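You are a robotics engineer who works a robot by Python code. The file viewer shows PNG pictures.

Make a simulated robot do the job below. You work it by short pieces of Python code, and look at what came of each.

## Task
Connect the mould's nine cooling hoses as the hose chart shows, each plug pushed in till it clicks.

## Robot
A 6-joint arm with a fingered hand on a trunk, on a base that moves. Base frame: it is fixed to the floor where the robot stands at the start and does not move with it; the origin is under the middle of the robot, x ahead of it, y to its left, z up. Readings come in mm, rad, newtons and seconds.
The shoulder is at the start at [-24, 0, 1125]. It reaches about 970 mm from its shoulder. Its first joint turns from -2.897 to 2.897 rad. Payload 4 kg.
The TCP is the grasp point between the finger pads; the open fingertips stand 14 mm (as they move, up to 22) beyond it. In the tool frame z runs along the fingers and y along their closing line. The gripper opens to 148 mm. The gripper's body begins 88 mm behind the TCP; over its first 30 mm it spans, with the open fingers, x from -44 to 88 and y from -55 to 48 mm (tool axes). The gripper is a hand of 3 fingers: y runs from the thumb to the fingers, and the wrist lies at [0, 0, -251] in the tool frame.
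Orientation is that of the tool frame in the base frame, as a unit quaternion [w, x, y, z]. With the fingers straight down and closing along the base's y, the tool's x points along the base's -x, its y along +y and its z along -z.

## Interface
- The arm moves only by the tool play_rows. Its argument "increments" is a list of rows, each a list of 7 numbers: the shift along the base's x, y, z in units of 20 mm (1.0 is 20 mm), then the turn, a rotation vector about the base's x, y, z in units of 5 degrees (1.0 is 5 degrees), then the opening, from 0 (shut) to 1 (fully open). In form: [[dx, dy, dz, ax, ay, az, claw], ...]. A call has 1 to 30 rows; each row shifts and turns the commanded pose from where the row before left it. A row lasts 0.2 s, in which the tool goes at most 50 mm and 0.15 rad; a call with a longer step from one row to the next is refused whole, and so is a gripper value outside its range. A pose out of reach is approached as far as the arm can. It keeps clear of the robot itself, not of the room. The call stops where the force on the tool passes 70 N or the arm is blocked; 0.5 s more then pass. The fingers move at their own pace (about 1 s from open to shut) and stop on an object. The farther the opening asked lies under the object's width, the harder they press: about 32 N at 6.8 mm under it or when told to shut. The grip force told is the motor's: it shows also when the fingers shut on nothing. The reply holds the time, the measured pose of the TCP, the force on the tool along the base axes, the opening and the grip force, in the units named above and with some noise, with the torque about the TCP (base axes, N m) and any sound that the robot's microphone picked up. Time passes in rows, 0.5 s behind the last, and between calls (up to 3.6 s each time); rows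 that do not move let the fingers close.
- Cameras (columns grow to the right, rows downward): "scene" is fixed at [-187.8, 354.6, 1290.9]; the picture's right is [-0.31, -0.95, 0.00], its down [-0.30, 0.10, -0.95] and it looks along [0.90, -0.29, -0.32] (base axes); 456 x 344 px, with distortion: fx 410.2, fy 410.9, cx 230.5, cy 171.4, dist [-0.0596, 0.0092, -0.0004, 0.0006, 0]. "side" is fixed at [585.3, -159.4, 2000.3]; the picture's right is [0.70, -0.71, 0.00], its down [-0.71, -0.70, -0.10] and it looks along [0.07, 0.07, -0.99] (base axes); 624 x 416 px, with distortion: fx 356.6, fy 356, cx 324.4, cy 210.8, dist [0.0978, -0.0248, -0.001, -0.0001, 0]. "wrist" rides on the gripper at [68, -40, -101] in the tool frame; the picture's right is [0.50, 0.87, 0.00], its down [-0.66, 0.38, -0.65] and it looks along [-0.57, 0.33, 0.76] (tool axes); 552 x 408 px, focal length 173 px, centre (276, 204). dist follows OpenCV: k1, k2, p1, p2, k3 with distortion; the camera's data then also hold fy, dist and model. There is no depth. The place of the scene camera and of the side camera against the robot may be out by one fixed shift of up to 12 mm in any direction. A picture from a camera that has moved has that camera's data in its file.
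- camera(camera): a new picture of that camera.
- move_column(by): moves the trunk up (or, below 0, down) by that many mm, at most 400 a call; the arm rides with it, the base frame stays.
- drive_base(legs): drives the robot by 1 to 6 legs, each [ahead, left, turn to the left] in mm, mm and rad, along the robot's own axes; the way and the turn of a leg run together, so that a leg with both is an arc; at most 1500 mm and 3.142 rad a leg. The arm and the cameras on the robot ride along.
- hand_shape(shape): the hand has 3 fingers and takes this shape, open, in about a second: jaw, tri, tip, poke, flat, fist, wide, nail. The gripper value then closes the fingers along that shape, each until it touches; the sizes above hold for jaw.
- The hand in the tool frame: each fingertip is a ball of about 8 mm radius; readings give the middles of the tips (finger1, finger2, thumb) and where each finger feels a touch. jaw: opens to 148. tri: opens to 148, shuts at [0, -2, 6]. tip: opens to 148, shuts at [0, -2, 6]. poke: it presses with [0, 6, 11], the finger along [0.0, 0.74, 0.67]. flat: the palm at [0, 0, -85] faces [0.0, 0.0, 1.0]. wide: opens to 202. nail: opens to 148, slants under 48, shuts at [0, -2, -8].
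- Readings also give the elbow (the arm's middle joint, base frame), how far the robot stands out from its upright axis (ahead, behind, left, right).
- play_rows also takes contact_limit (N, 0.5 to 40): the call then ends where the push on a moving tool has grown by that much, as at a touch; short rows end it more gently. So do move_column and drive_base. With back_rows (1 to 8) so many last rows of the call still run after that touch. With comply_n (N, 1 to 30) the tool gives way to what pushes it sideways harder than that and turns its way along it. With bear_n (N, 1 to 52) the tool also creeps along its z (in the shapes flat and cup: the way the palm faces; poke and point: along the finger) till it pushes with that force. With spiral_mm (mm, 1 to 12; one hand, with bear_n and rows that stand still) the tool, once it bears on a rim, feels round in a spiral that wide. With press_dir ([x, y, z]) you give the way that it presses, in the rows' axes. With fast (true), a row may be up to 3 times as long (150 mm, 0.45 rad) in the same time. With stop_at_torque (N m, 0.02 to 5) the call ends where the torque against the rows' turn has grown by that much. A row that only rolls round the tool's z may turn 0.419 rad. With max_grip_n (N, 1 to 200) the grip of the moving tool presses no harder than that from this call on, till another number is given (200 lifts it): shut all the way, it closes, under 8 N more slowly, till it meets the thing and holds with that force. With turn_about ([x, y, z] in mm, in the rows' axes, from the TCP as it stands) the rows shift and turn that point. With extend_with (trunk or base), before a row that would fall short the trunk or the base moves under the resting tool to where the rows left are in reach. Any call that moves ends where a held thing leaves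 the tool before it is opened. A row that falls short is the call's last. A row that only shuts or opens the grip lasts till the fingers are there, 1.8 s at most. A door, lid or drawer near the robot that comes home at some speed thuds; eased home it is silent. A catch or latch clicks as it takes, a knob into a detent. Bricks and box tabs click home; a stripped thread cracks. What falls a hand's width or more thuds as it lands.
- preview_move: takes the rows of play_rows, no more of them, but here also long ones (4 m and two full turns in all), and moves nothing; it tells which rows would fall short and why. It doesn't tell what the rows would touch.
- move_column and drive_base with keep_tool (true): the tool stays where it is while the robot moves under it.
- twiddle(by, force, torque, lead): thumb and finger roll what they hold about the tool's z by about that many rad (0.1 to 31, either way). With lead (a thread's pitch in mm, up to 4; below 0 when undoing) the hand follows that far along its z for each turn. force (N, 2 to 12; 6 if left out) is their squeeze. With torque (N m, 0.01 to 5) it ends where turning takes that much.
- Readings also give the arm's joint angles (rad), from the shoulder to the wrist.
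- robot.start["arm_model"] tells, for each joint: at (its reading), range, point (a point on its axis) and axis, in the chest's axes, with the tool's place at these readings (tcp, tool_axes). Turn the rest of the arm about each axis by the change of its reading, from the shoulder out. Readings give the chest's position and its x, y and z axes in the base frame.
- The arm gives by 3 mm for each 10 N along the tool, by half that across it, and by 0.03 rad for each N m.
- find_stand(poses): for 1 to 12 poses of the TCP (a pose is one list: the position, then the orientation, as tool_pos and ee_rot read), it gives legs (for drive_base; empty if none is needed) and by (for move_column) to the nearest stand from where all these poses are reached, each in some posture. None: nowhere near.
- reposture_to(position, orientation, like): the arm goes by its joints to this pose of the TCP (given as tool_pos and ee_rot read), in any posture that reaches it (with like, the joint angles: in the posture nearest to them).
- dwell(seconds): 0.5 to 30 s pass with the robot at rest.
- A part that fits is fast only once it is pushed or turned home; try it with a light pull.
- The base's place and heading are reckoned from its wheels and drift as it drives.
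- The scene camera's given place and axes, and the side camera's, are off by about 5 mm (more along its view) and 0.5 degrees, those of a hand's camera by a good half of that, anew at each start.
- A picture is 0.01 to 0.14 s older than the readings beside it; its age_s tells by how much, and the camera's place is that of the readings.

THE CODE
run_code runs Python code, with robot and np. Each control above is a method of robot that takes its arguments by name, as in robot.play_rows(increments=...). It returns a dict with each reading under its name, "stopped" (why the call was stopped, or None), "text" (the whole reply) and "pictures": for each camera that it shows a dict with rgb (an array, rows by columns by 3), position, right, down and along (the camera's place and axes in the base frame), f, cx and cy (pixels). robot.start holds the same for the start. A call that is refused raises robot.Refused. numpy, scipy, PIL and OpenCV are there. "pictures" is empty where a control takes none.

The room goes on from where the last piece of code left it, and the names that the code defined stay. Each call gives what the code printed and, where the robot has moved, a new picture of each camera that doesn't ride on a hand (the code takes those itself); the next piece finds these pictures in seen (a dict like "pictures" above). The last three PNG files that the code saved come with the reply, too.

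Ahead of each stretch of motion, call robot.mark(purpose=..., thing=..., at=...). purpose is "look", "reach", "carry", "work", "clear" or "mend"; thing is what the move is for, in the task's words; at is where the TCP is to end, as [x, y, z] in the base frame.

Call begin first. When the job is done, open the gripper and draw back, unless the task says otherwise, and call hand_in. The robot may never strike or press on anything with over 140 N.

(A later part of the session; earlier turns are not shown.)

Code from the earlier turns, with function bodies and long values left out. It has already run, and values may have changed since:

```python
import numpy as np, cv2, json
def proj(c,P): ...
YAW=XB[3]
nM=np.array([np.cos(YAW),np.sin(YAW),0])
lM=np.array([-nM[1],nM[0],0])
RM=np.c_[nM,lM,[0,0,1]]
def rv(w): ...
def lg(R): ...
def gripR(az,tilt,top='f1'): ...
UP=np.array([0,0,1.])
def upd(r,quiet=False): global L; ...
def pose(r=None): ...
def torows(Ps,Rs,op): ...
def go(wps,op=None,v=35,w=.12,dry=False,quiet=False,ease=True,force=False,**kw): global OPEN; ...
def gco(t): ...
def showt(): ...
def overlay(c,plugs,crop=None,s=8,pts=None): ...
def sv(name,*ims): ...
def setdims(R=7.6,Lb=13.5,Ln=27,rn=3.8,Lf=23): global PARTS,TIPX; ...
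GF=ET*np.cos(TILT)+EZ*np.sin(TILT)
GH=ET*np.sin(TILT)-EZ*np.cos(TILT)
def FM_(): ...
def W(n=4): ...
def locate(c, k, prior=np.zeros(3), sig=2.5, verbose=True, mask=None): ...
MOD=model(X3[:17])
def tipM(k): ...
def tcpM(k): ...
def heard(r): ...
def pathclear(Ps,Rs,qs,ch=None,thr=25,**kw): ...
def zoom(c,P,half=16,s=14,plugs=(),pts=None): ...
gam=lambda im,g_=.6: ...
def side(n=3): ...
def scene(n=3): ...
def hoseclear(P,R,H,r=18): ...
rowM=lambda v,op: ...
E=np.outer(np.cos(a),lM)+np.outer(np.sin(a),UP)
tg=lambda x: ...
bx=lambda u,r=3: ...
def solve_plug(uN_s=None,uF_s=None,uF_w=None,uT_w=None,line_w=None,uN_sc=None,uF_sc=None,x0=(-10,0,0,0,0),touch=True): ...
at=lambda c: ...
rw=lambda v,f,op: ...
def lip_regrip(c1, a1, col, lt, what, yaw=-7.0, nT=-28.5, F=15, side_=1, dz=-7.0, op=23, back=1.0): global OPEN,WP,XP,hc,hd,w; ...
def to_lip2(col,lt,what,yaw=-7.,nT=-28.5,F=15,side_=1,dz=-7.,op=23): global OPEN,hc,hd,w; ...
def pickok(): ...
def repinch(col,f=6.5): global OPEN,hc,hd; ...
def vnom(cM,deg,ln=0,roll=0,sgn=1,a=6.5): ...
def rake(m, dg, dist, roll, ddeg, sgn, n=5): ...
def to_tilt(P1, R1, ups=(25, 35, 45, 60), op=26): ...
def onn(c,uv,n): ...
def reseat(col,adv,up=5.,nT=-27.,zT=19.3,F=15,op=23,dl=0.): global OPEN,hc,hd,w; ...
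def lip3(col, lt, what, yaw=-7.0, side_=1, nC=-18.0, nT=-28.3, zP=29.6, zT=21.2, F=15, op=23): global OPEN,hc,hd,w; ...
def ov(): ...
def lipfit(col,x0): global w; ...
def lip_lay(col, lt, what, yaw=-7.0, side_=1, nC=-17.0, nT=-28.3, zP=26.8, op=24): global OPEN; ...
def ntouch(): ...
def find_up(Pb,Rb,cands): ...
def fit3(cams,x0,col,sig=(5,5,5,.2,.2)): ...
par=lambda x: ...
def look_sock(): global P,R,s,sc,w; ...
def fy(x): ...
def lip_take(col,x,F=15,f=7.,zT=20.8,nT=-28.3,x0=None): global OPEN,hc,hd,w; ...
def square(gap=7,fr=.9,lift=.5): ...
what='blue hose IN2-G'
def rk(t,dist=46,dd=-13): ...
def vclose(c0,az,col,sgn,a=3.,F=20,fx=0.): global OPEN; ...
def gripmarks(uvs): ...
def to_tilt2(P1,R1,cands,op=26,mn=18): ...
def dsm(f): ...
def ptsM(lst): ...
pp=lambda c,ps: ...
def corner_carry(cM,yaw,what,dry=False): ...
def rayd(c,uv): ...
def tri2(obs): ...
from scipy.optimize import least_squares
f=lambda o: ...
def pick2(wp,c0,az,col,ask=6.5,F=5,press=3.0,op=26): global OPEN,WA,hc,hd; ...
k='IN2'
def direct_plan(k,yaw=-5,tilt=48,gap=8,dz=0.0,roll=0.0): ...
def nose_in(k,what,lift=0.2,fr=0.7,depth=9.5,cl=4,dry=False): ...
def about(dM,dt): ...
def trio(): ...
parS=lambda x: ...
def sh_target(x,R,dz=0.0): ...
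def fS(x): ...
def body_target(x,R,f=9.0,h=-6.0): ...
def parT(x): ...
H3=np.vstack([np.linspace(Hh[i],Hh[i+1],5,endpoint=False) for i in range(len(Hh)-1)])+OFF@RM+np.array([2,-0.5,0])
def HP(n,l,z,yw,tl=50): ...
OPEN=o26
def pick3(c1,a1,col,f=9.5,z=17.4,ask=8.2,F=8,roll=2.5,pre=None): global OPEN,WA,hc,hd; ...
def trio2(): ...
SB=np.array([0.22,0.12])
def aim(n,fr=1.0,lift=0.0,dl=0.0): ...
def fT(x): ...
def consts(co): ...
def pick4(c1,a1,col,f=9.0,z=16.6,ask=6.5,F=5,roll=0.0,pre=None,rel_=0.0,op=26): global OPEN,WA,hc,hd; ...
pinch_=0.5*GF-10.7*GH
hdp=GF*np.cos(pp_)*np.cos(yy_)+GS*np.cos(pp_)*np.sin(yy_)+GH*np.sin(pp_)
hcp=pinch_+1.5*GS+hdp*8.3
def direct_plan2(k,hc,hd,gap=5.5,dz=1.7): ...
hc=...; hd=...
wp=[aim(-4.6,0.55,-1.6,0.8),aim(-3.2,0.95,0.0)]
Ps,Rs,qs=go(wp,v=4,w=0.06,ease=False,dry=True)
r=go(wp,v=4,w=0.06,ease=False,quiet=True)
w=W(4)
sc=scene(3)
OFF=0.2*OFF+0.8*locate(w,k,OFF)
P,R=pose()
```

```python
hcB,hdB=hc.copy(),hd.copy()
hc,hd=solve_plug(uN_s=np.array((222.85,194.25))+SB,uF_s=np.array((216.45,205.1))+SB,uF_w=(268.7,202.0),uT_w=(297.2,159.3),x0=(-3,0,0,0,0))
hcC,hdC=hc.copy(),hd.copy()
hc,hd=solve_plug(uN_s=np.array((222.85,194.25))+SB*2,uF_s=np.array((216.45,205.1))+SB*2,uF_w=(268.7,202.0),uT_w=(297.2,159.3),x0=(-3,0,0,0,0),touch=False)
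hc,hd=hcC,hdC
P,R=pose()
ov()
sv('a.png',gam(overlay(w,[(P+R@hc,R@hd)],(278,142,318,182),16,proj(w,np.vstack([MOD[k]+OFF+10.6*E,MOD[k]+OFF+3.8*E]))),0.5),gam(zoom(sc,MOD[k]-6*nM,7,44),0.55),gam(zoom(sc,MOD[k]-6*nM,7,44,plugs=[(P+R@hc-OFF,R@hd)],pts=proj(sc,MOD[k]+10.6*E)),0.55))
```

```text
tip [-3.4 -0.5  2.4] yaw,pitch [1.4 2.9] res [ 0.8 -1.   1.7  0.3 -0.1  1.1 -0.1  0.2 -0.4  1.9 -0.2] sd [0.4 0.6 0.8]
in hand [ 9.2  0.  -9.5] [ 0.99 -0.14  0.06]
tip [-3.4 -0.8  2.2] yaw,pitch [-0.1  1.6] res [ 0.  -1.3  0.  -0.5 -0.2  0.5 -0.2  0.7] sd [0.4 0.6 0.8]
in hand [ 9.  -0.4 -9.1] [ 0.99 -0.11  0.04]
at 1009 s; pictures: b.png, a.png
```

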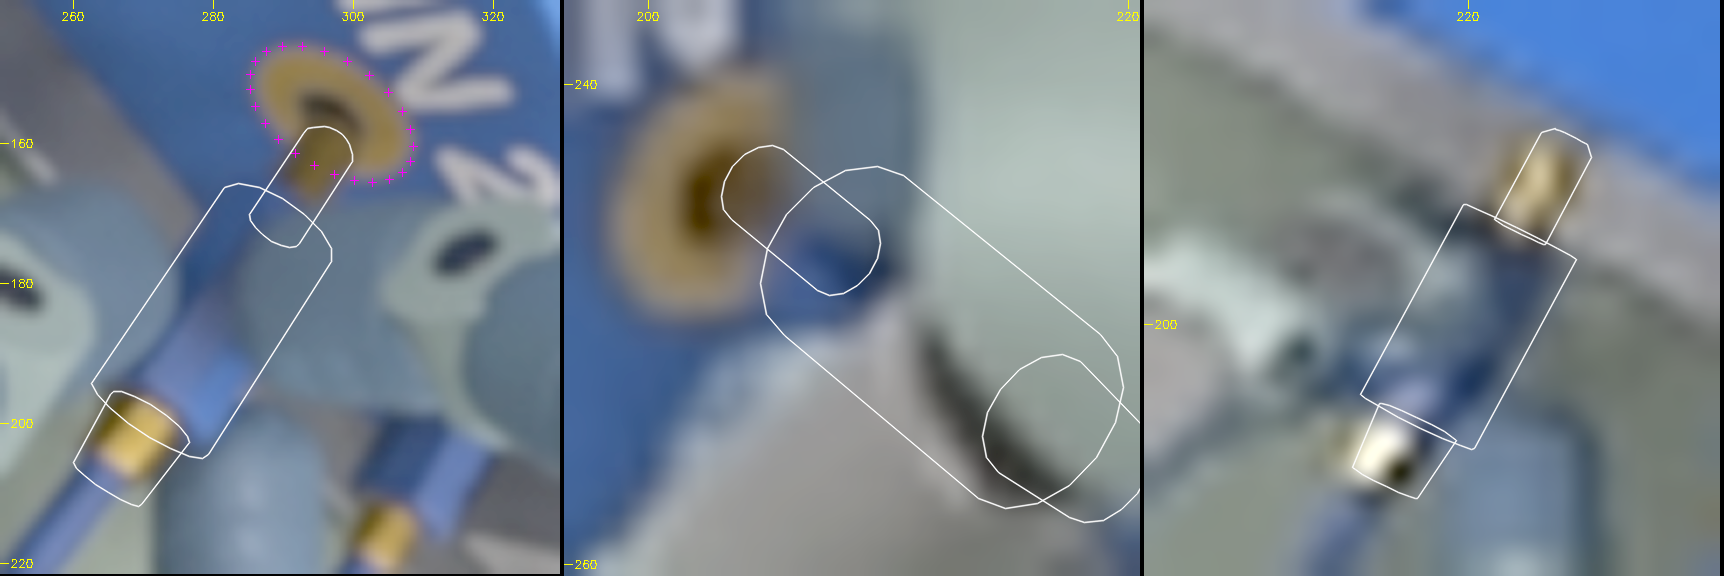

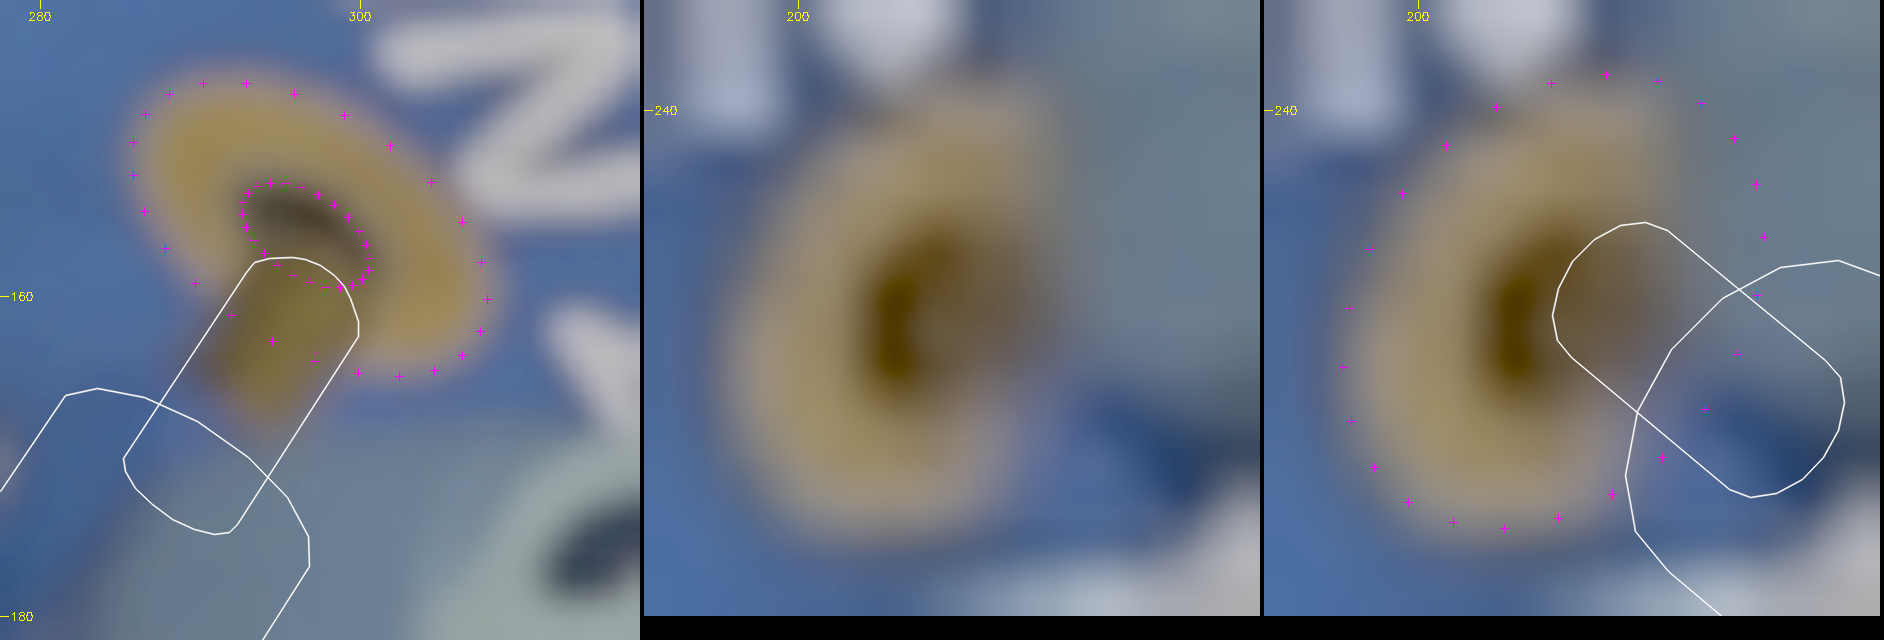

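```python
P,R=pose()
pinw=P+R@pinch_
Q=rv(lM*np.radians(1.2))
def mv(dM,fr): 
    Qf=rv(lM*np.radians(1.2*fr));return (pinw+RM@np.array(dM,float)-Qf@R@pinch_,Qf@R)
seq=[mv([0.8,0.5,-0.9],1),mv([3,0.5,-0.9],1),mv([5.5,0.5,-0.7],1),mv([8.3,0.5,-0.5],1),mv([11.2,0.5,-0.5],1)]
print([((p+r_@(hc+TIPX*hd)-MOD[k]-OFF)@RM).round(1).tolist() for p,r_ in seq])
rows=torows([P]+[a for a,b in seq],[R]+[b for a,b in seq],OPEN)
r=upd(robot.play_rows(increments=rows,contact_limit=2.5),True)
print(r['stopped'],tipM(k),FM_(),r['grip_width'],r['gripper_force'],r['time'],heard(r));showt()
w=W(4);s=side(4);sc=scene(3)
ov()
```

```text
[[-2.5, -0.0, 0.7], [-0.3, -0.0, 0.7], [2.2, -0.0, 0.9], [5.0, -0.0, 1.1], [7.9, -0.0, 1.1]]
stopped in row 5: the force on the tool changed by as much as was asked; the commanded pose now lies on the row's line, as far along as the tool got [ 3.69 -0.24  1.12] [-0.03 -1.14  0.9 ] 13.0 3.2 1011.0 []
tips(f,s,h) [[10.3, -0.3, 6.2], [-0.4, 12.7, -8.2], [0.2, -10.8, -7.9]] touch [None, [2.4, 7.4, -13.9], [1.6, -4.5, -11.5]]
at 1011 s; pictures: scene, side, b.png
```

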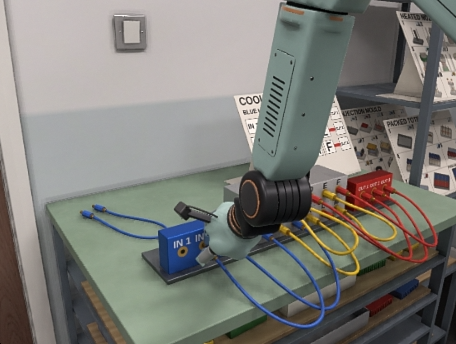

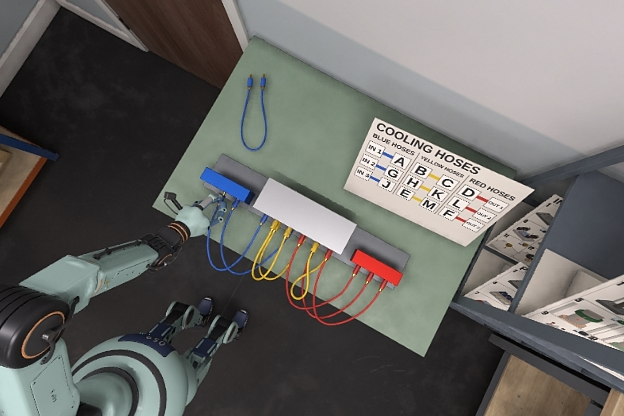

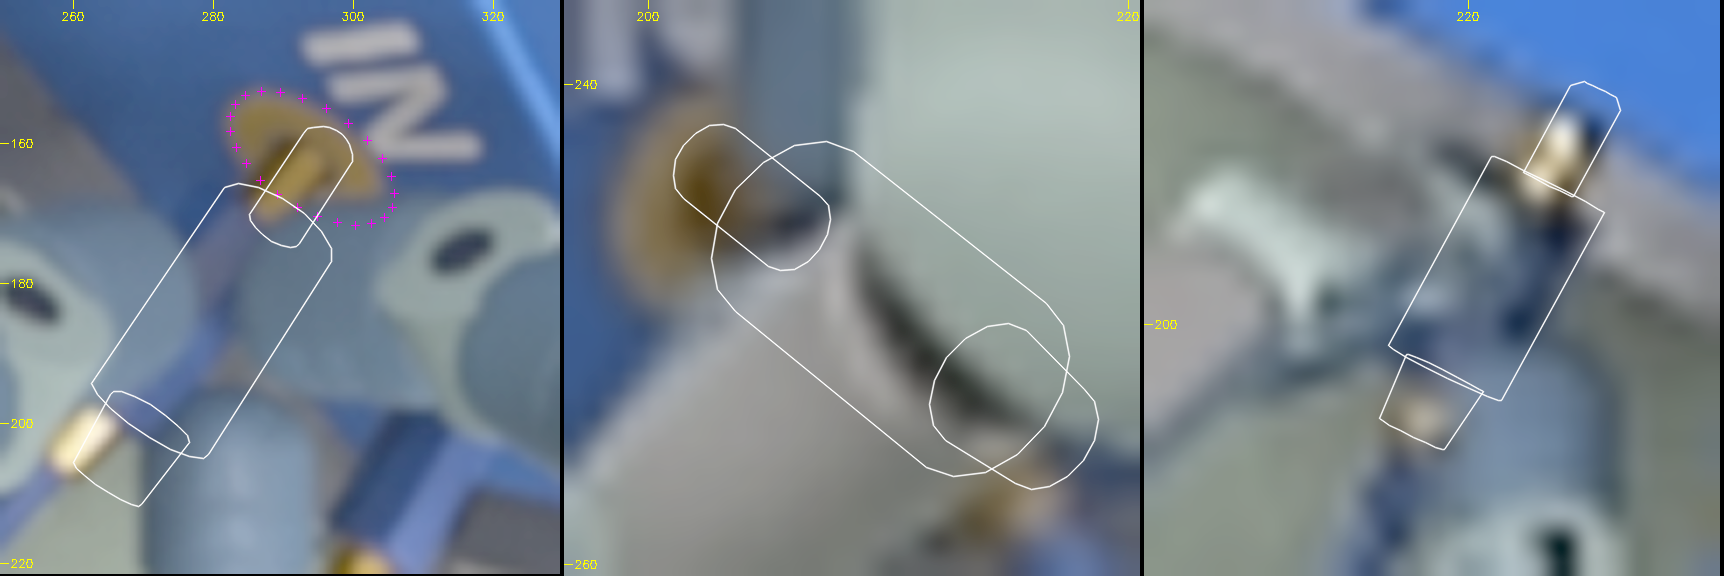

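```python
def hose_target(x,R,ax=-35.0):
    c,d=parS(x);return c+ax*d-R@(2*GF-6*GH)
OFF=RM@np.array([-4.7,2.3,2.3])
x0=np.array([2.7,0.04,0.15])
P,R0=pose()
for yw in (0,-4,-8):
    Rs_=gripR(YAW+np.radians(yw),np.radians(61));tgt=hose_target(x0,Rs_)
    print(yw,((tgt-MOD[k]-OFF)@RM).round(1),hoseclear(tgt,Rs_,H3,20),hoseclear(tgt+14*nM+7*UP,Rs_,H3,14)[0])
Rs_=gripR(YAW+np.radians(-4),np.radians(61));tgt=hose_target(x0,Rs_)
h=(P-tgt)@RM
wp=[(P+RM@np.array([-4.5,0,2.]),R0),(tgt+RM@np.array([9,0.3*h[1],10.]),rv(lg(Rs_@R0.T)*0.7)@R0),(tgt+1.0*UP,Rs_)]
Ps,Rs,qs=go(wp,v=8,w=0.09,ease=False,dry=True);pathclear(Ps,Rs,qs,r=20,thr=12)
robot.mark(purpose='work',thing='push plug home in IN2',at=list(map(float,tgt+25*nM+8*UP)))
r=go(wp,op=23/148,v=8,w=0.09,ease=False,quiet=True)
print(r['stopped'],tcpM(k),FM_(),heard(r));showt()
w=W(4);s=side(4);sc=scene(4)
OFF=0.3*OFF+0.7*locate(w,k,OFF)
sv('a.png',gam(overlay(w,[],(235,130,330,235),7),0.55),gam(zoom(sc,MOD[k]-38*nM,16,19),0.6),gam(zoom(s,MOD[k]-38*nM,16,19),0.7))
```

```text
0 [-62.2  -2.4  -3.4] (np.float64(-2.4), 16, array([-109.11,  203.16,   39.14])) -2.2
-4 [-62.2  -2.1  -3.4] (np.float64(1.4), 15, array([-103.5 ,  204.96,   40.54])) 0.9
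-8 [-62.2  -1.9  -3.4] (np.float64(4.8), 15, array([-103.5 ,  204.96,   40.54])) 4.4
rows 5 ikerr 0.0000 margin 0.22 maxstep 0.13 minJ6 0.65 qend [-0.01  0.81  2.34  0.23 -1.14  1.07]
clear {'blue': (10.3, 'sph2', 'row0'), 'plugIN3': (11.7, 'sph12', 'row0')}
None [-63.82  -2.75  -3.1 ] [-1.11  0.13 -0.4 ] []
tips(f,s,h) [[15.8, -0.3, 10.6], [-1.6, 16.5, -11.7], [-1.9, -17.2, -11.1]] touch []
rings [('IN1', [2.1, 1.0], np.float64(10.61), 45), ('IN2', [1.8, 1.0], np.float64(10.61), 31)] off M [-5.52  2.26  1.54] res 0.1 dP [ 1.01 -1.23  1.69]
at 1012 s; pictures: scene, side, a.png
```

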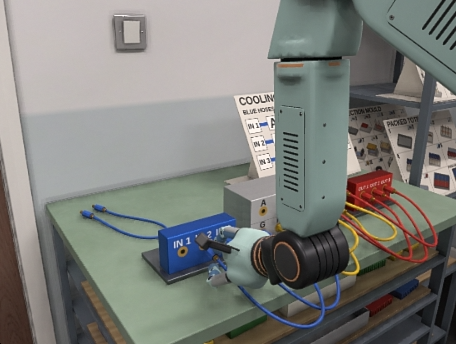

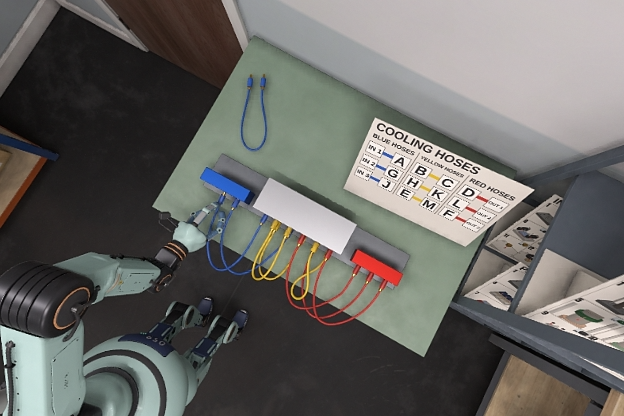

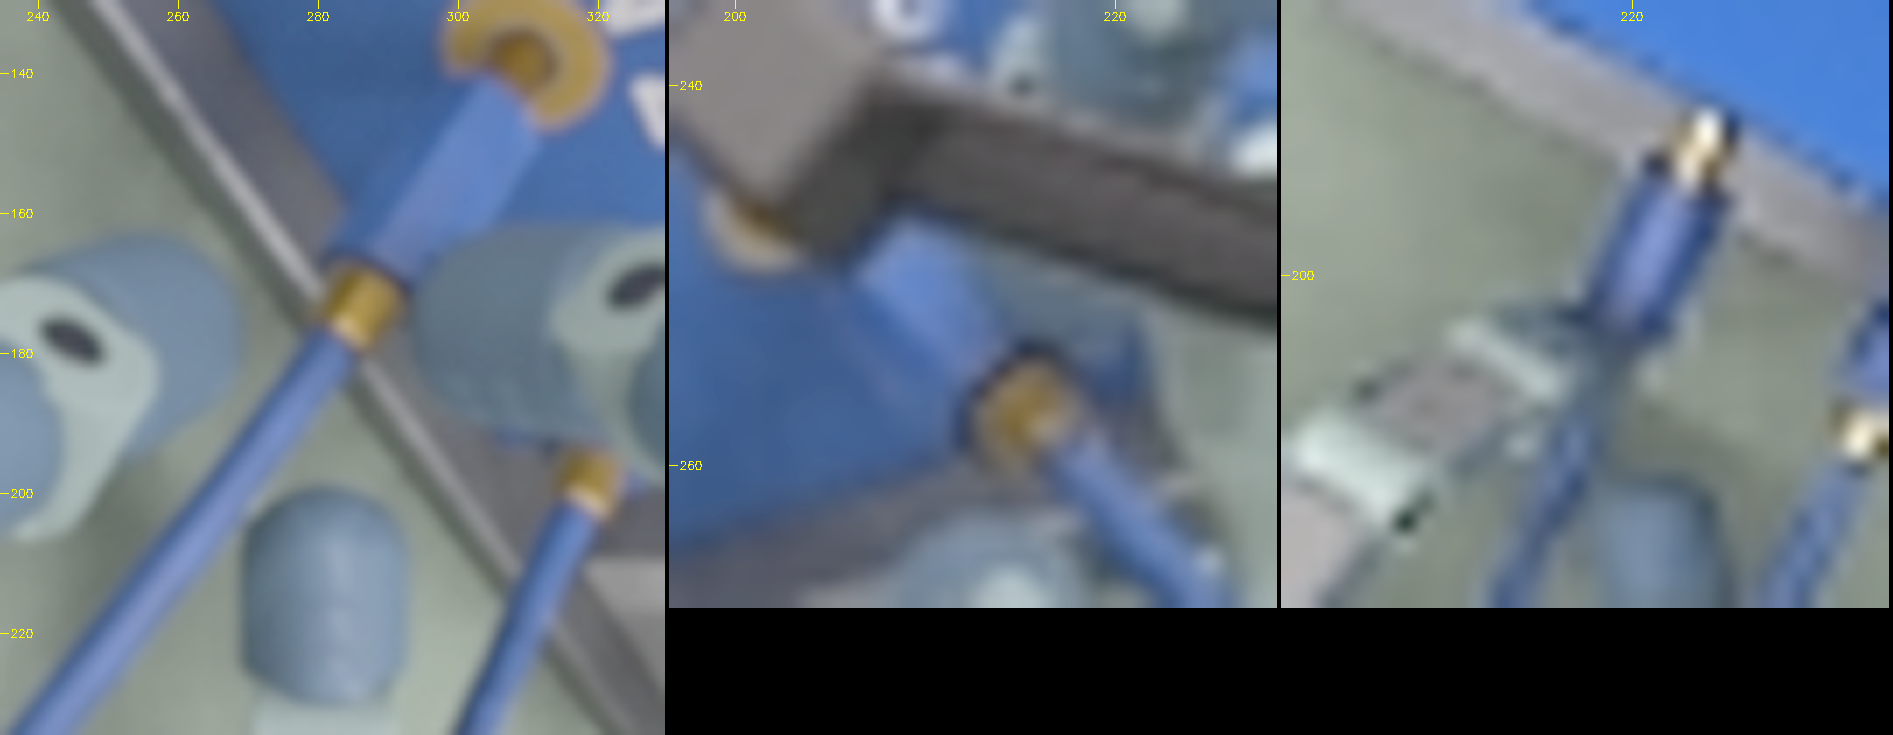

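```python
def fS(x):
    c,d=parS(x);fe=c-17.5*d
    return np.r_[(proj(w,fe)[0]-(286.2,173.2))/0.6,(proj(s,c-OFF)[0]-(221.3+0.6,198.3-0.6))/0.6,(proj(sc,fe-OFF)[0]-(215.4,257.1))/0.6,(x-x0)/np.array([4,0.08,0.1])]
o=least_squares(fS,x0);xs=o.x;print(xs[0],np.degrees(xs[1:]),o.fun.round(1))
def linres(c,X,A,B):
    A=np.array(A,float);B=np.array(B,float);u=(B-A)/np.linalg.norm(B-A);q=proj(c,X)[0]-A;return u[0]*q[1]-u[1]*q[0]
c,d=parS(xs);X0=c-35*d
def fh(v):
    X=X0+v[0]*lM+v[1]*UP
    return [linres(w,X,(282,180),(268,200))/0.6,linres(sc,X-OFF,(217.6,259.3),(224,266.5))/0.5,linres(s,X-OFF,(217.2+.25,209),(214+.25,217))/0.4,v[0]/3,v[1]/3]
o=least_squares(fh,[0,0]);print(o.x,o.fun.round(1));Xh=X0+o.x[0]*lM+o.x[1]*UP
P,R=pose()
print('hose in hand',gco(R.T@(Xh-P)),'plug dir',gco(R.T@d),'err',(Xh-R@(2*GF-6*GH)-P)@RM)
hl=np.array([c+t*d for t in (-25,-30,-35,-40,-45,-50)])
sv('a.png',gam(overlay(w,[(c,d)],(235,130,330,235),7,proj(w,hl)),0.55),gam(zoom(sc,MOD[k]-38*nM,16,19,plugs=[(c-OFF,d)],pts=proj(sc,hl-OFF)),0.6),gam(zoom(s,MOD[k]-38*nM,16,19,plugs=[(c-OFF,d)],pts=proj(s,hl-OFF)),0.7))
```

```text
3.635121486248594 [ 2.96 12.11] [ 0.1 -0.2 -0.   1.   0.   0.   0.2  0.1  0.6]
[-0.36 -0.73] [ 0.  -0.1  0.1 -0.1 -0.2]
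hose in hand [  3.77   0.2  -11.4 ] plug dir [ 0.99 -0.12  0.03] err [ 2.71 -0.39 -4.98]
at 1012 s; pictures: a.png
```

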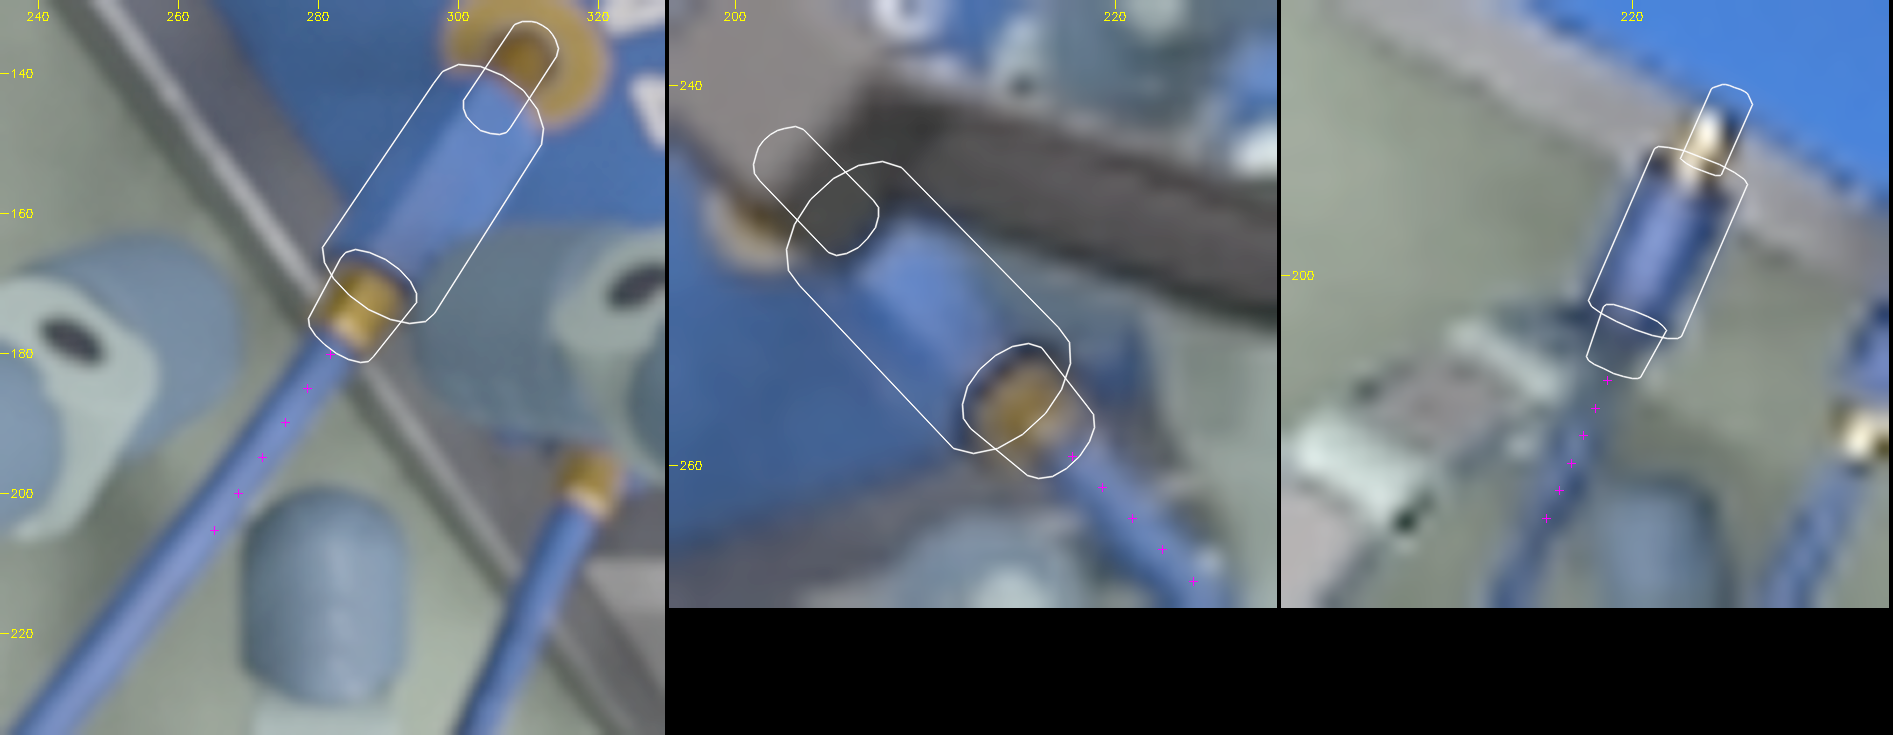

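```python
Rn=gripR(YAW+np.radians(-6),np.radians(64));Xh2=Xh-1.5*d
Pn=Xh2-Rn@(2*GF-6.3*GH)
print((Pn-P)@RM,hoseclear(Pn,Rn,H3,18))
rows=torows([P,P+(Pn-P)*0.55,Pn],[R,rv(lg(Rn@R.T)*0.55)@R,Rn],OPEN)
OPEN=17/148
rows+=[rowM([0,0,0.01],OPEN)]
r=upd(robot.play_rows(increments=rows,max_grip_n=5),True)
print(r['stopped'],tcpM(k),FM_(),heard(r),r['grip_width']);showt()
w=W(4);s=side(4);sc=scene(4)
OFF=0.3*OFF+0.7*locate(w,k,OFF)
P,R=pose();c,d=parS(xs);hl=np.array([c+t*d for t in (-25,-30,-35,-40,-45,-50)])
print('hose in hand',gco(R.T@(c-36.5*d-0.4*lM-0.7*UP-P)))
sv('a.png',gam(overlay(w,[(c,d)],(235,130,330,235),7,proj(w,hl)),0.55),gam(zoom(sc,MOD[k]-38*nM,16,19,plugs=[(c-OFF,d)],pts=proj(sc,hl-OFF)),0.6),gam(zoom(s,MOD[k]-38*nM,16,19,plugs=[(c-OFF,d)],pts=proj(s,hl-OFF)),0.7))
```

```text
[ 0.86 -0.33 -5.19] (np.float64(2.4), 16, array([-114.72,  201.37,   37.74]))
None [-61.76  -2.96  -8.47] [ 0.72 -1.06  0.3 ] [] 18.1
tips(f,s,h) [[11.1, -0.2, 6.7], [-1.6, 11.5, -7.4], [-1.6, -12.5, -9.0]] touch []
rings [('IN1', [2.2, 1.7], np.float64(10.58), 45), ('IN2', [2.1, 1.7], np.float64(10.54), 30)] off M [-5.57  2.27  1.84] res 0.1 dP [ 2.   -1.19  1.13]
hose in hand [ 1.38  0.22 -5.34]
at 1014 s; pictures: scene, side, a.png
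```

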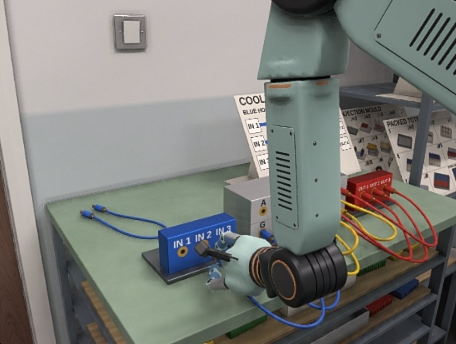

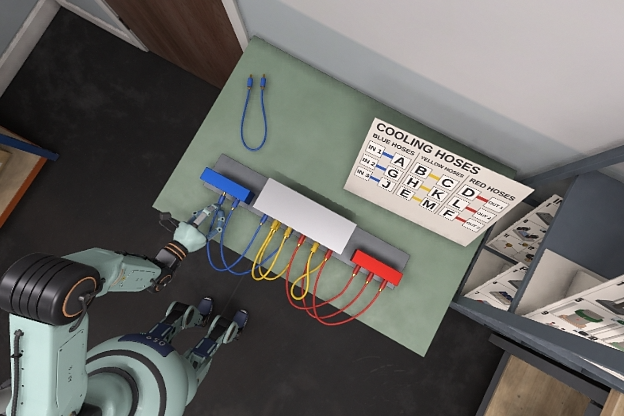

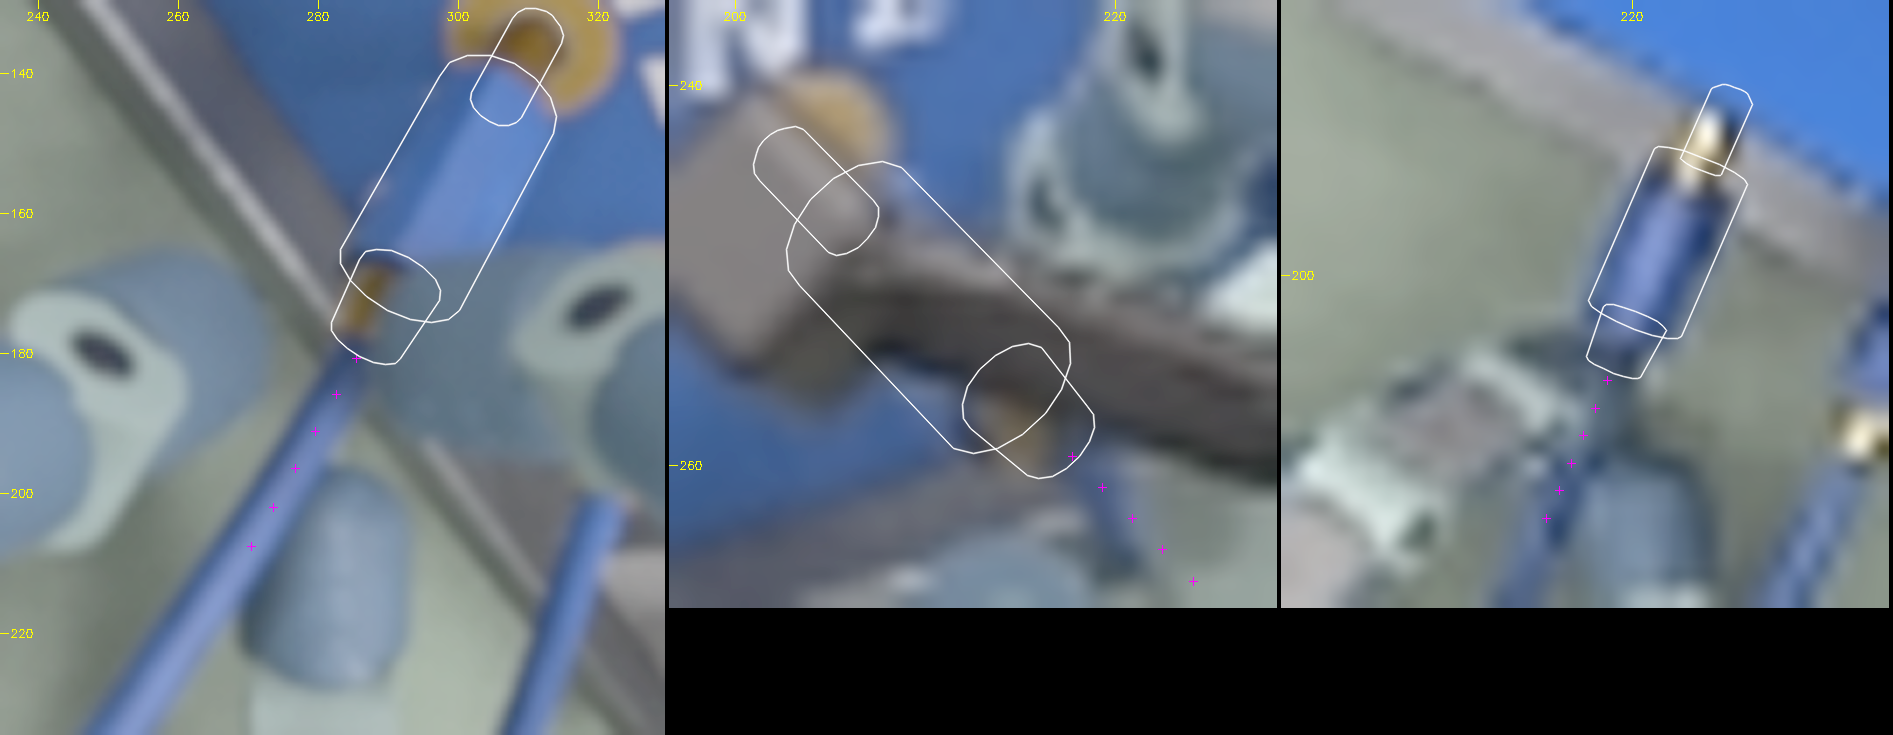

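```python
P,R=pose()
lowm=-1.0*GF-8.3*GH
Rn=gripR(YAW+np.radians(-7),np.radians(74));Pn=P+R@lowm-2.5*d-0.6*UP-Rn@lowm
print(hoseclear(Pn,Rn,H3,14),hoseclear(Pn+18*nM+11*UP,Rn,H3,14))
Ps,Rs,qs=go([(Pn,Rn)],v=3,w=0.07,ease=False,dry=True);pathclear(Ps,Rs,qs,r=14,thr=20)
r=go([(Pn,Rn)],v=3,w=0.07,ease=False,quiet=True)
print(r['stopped'],tcpM(k),FM_(),heard(r),r['grip_width']);showt()
w=W(4);s=side(4);sc=scene(4)
OFF=0.3*OFF+0.7*locate(w,k,OFF)
P,R=pose();c,d=parS(xs);hl=np.array([c+t*d for t in (-25,-30,-35,-40,-45,-50)])
print('hose in hand',gco(R.T@(c-38*d-0.4*lM-0.7*UP-P)),gco(R.T@d))
def trio3(): sv('a.png',gam(overlay(w,[(c,d)],(235,125,330,230),7,proj(w,hl)),0.55),gam(zoom(sc,MOD[k]-38*nM,16,19,plugs=[(c-OFF,d)],pts=proj(sc,hl-OFF)),0.6),gam(zoom(s,MOD[k]-38*nM,16,19,plugs=[(c-OFF,d)],pts=proj(s,hl-OFF)),0.7))
trio3()
```

```text
(np.float64(7.2), 16, array([-120.33,  199.57,   36.34])) (np.float64(-0.4), 16, array([-103.5 ,  204.96,   40.54]))
rows 3 ikerr 0.0000 margin 0.24 maxstep 0.09 minJ6 1.24 qend [-0.06  1.    2.31  0.33 -1.52  1.12]
clear {'table': (15.2, 'sph16', 'row3')}
None [-66.02  -2.54  -9.82] [-0.01 -0.73 -0.2 ] [] 17.5
tips(f,s,h) [[15.8, -0.3, 8.8], [-1.4, 15.0, -10.5], [-0.6, -14.6, -10.2]] touch []
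rings [('IN1', [1.8, 1.4], np.float64(10.61), 45), ('IN2', [1.5, 1.5], np.float64(10.59), 26)] off M [-6.36  1.96  1.82] res 0.2 dP [ 0.21 -1.19  0.89]
hose in hand [ 3.09  0.55 -5.61] [ 0.96 -0.18 -0.2 ]
at 1015 s; pictures: scene, side, a.png
```

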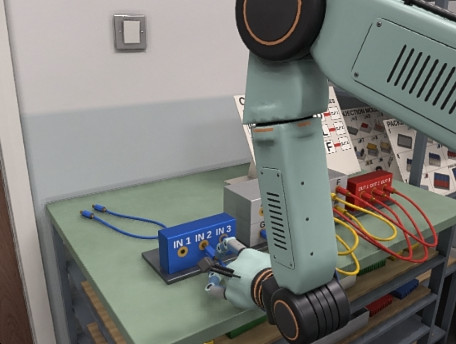

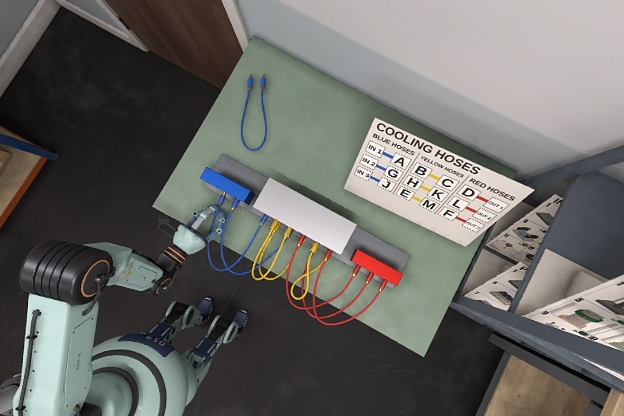

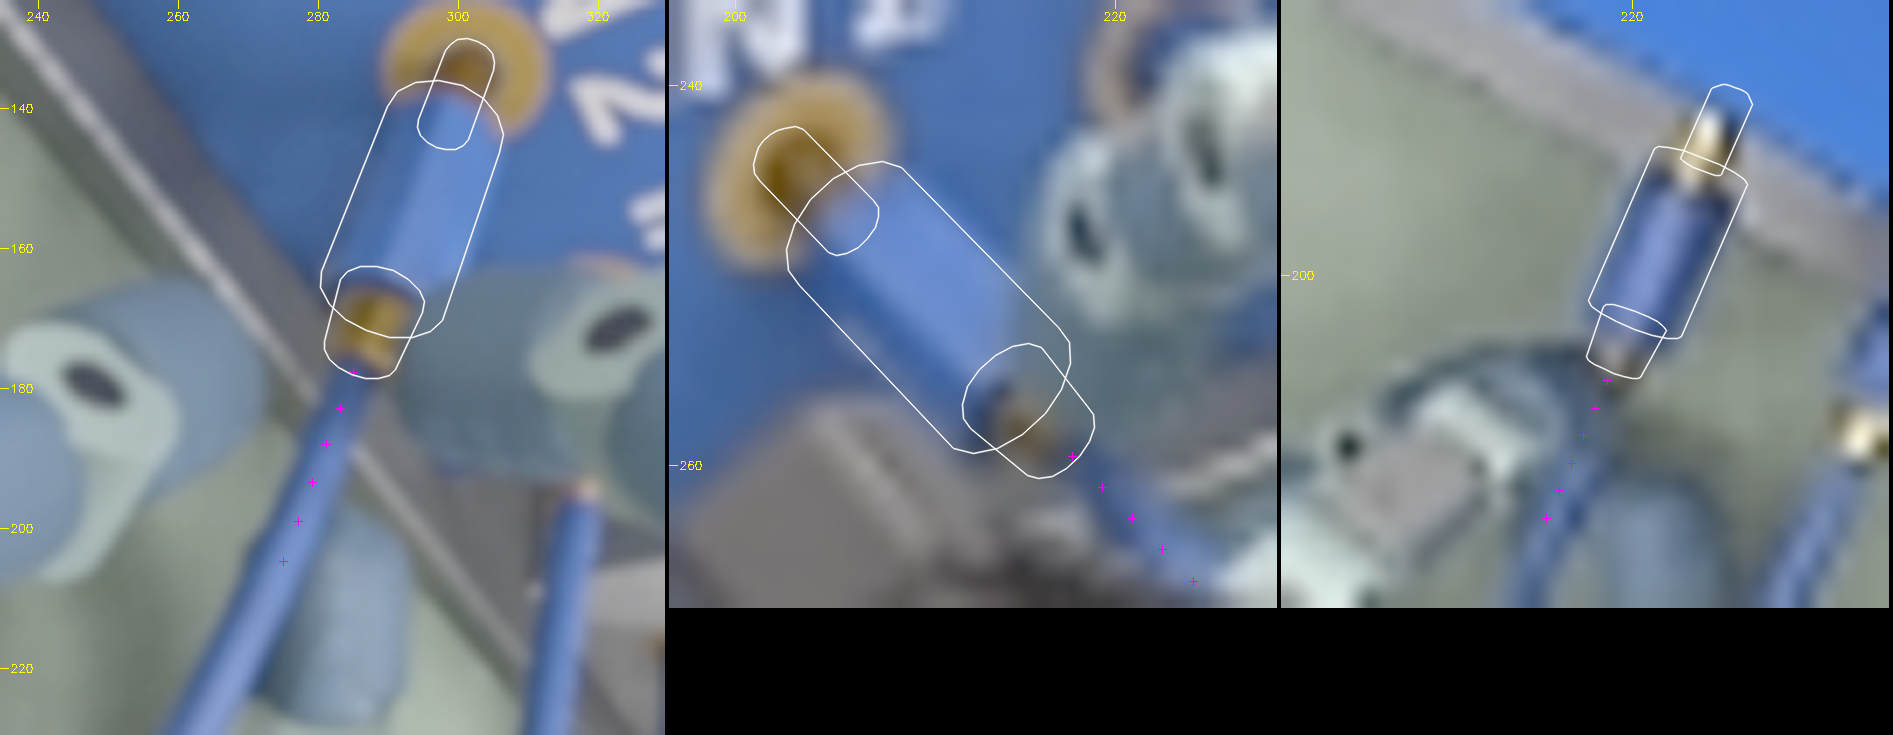

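```python
x0=xs.copy()
def fS(x):
    c,d=parS(x);fe=c-17.5*d
    return np.r_[(proj(w,fe)[0]-(287.6,171.2))/0.6,(proj(s,c-OFF)[0]-(221.1+0.6,198.8-0.6))/0.6,(proj(sc,fe-OFF)[0]-(215.3,258.0))/0.6,(x-x0)/np.array([4,0.08,0.1])]
o=least_squares(fS,x0);xs=o.x;print(xs[0],np.degrees(xs[1:]),o.fun.round(1))
c,d=parS(xs);X0=c-39*d
def fh(v):
    X=X0+v[0]*lM+v[1]*UP
    return [linres(w,X,(284.6,180),(273.3,207))/0.6,linres(sc,X-OFF,(219,260.7),(224,266.3))/0.5,linres(s,X-OFF,(217.2+.25,210.5),(214.3+.25,217))/0.4,v[0]/3,v[1]/3]
o=least_squares(fh,[0,0]);print(o.x,o.fun.round(1));Xh=X0+o.x[0]*lM+o.x[1]*UP
print('hose in hand',gco(R.T@(Xh-P)),'plug dir',gco(R.T@d))
hl=np.array([c+t*d for t in (-25,-30,-35,-40,-45,-50)]);trio3()
```

```text
2.77508814022799 [ 2.72 12.1 ] [-0.5 -0.2  0.1  0.5  0.5 -1.  -0.2 -0.1 -0. ]
[-1.78 -1.83] [ 0.1 -0.4  0.5 -0.6 -0.6]
hose in hand [ 0.96  1.99 -6.31] plug dir [ 0.96 -0.17 -0.2 ]
at 1015 s; pictures: a.png
```

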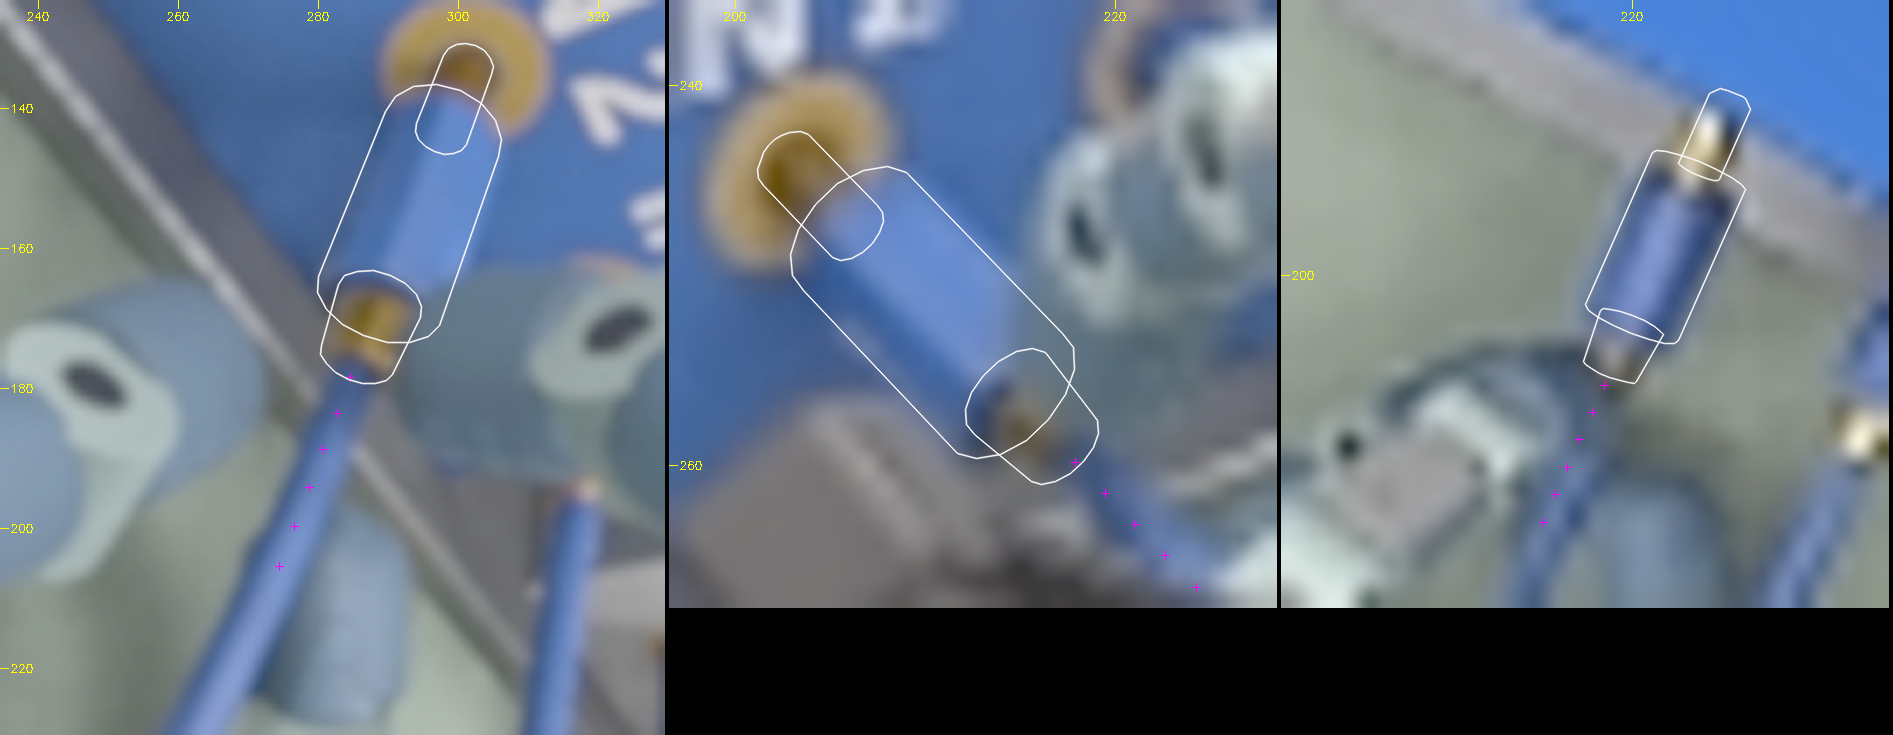

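```python
rows=[rowM([0,-1.3,-1.8],OPEN),rowM([0,0,0],OPEN)]
OPEN=11/148
rows+=[rowM([0,0,0.01],OPEN),rowM([0,0,0],OPEN),rowM([0,0,0],OPEN)]
r=upd(robot.play_rows(increments=rows,max_grip_n=5),True)
print(r['stopped'],tcpM(k),FM_(),heard(r),r['grip_width'],r['gripper_force']);showt()
w=W(4);s=side(4);sc=scene(4)
P,R=pose();trio3()
```

```text
None [-64.94  -3.19 -12.12] [-0.15 -0.16 -0.1 ] [] 9.7 0.1
tips(f,s,h) [[13.5, 0.2, 7.4], [-0.6, 11.6, -8.8], [0.9, -11.8, -8.3]] touch []
at 1017 s; pictures: scene, side, a.png
```

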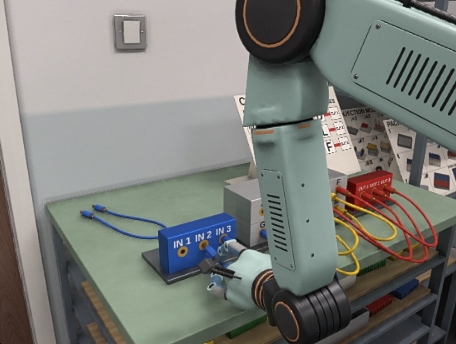

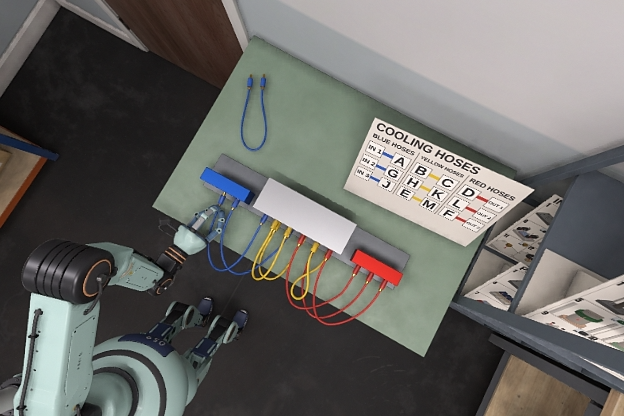

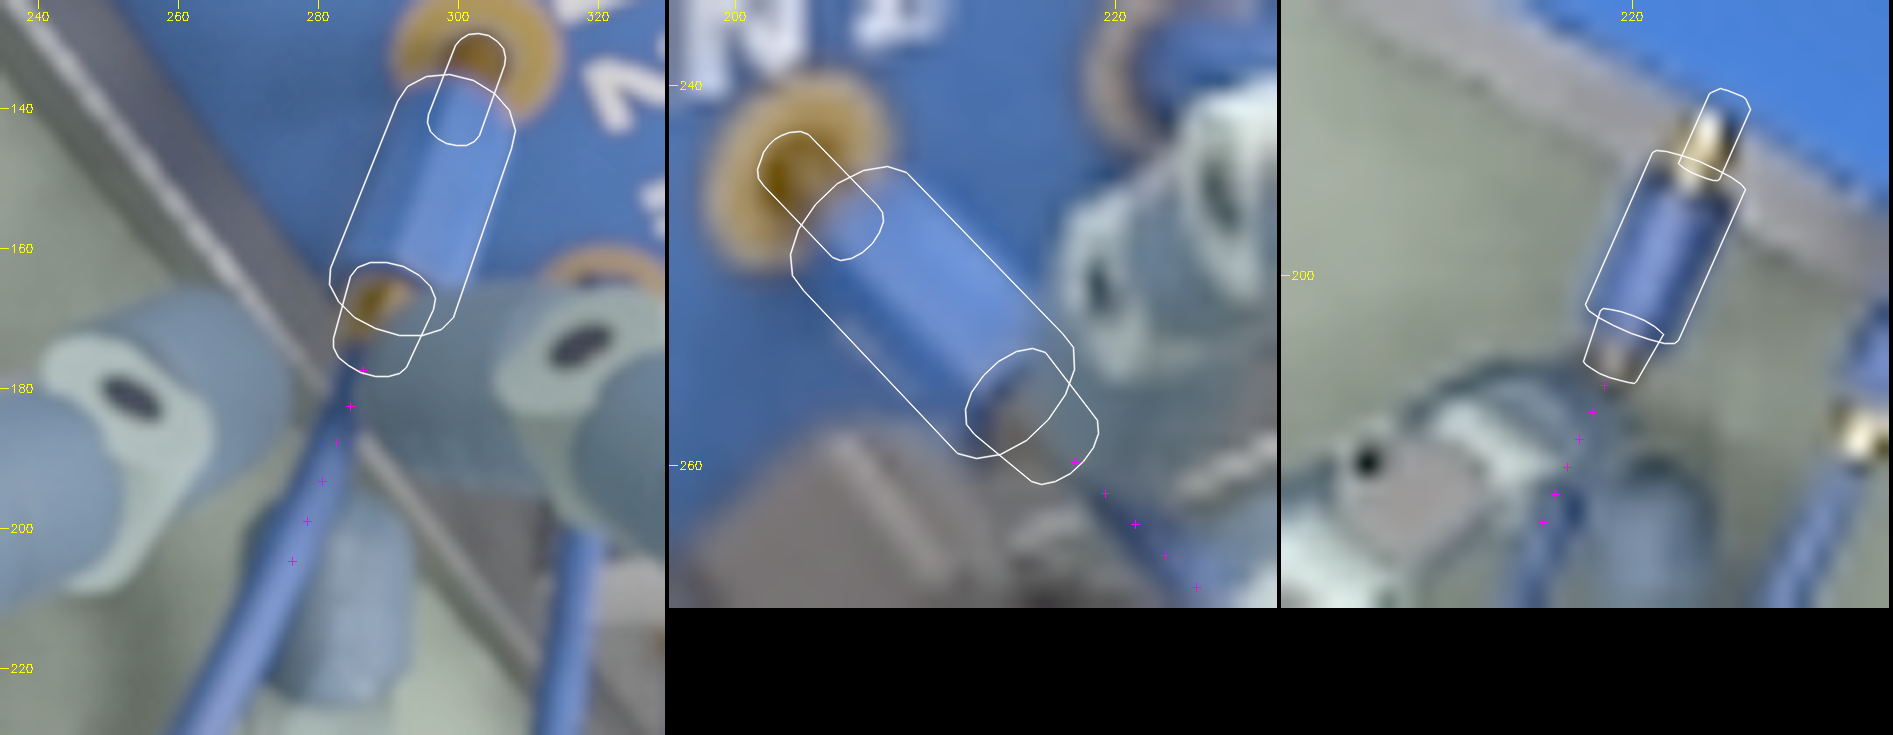

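```python
OFF=0.3*OFF+0.7*locate(w,k,OFF)
c,d=parS(xs)
Rn=gripR(YAW+np.radians(-4),np.radians(73))
Pn=c-22.5*d-0.7*UP-0.5*lM-Rn@(0.4*GF-5.3*GH)
print((Pn-P)@RM,hoseclear(Pn,Rn,H3,14))
r=go([(Pn,Rn)],v=4,w=0.07,ease=False,quiet=True)
print(r['stopped'],tcpM(k),FM_(),heard(r),r['grip_width'],r['gripper_force']);showt()
w=W(4);s=side(4);sc=scene(4)
P,R=pose();trio3()
```

```text
rings [('IN1', [2.5, 1.9], np.float64(10.51), 45), ('IN2', [2.6, 1.9], np.float64(10.5), 26)] off M [-5.8   2.44  1.8 ] res 0.0 dP [ 0.9  -1.81  1.5 ]
[16.59  0.94  6.23] (np.float64(0.5), 16, array([-103.5 ,  204.96,   40.54]))
None [-47.13  -3.01  -5.71] [-1.13 -0.28  0.1 ] [] 9.2 0.1
tips(f,s,h) [[14.0, 0.0, 6.5], [-0.6, 11.6, -8.8], [0.9, -11.8, -8.3]] touch [None, [0.6, 4.9, -9.1], [6.5, -7.9, -9.3]]
at 1018 s; pictures: scene, side, a.png
```

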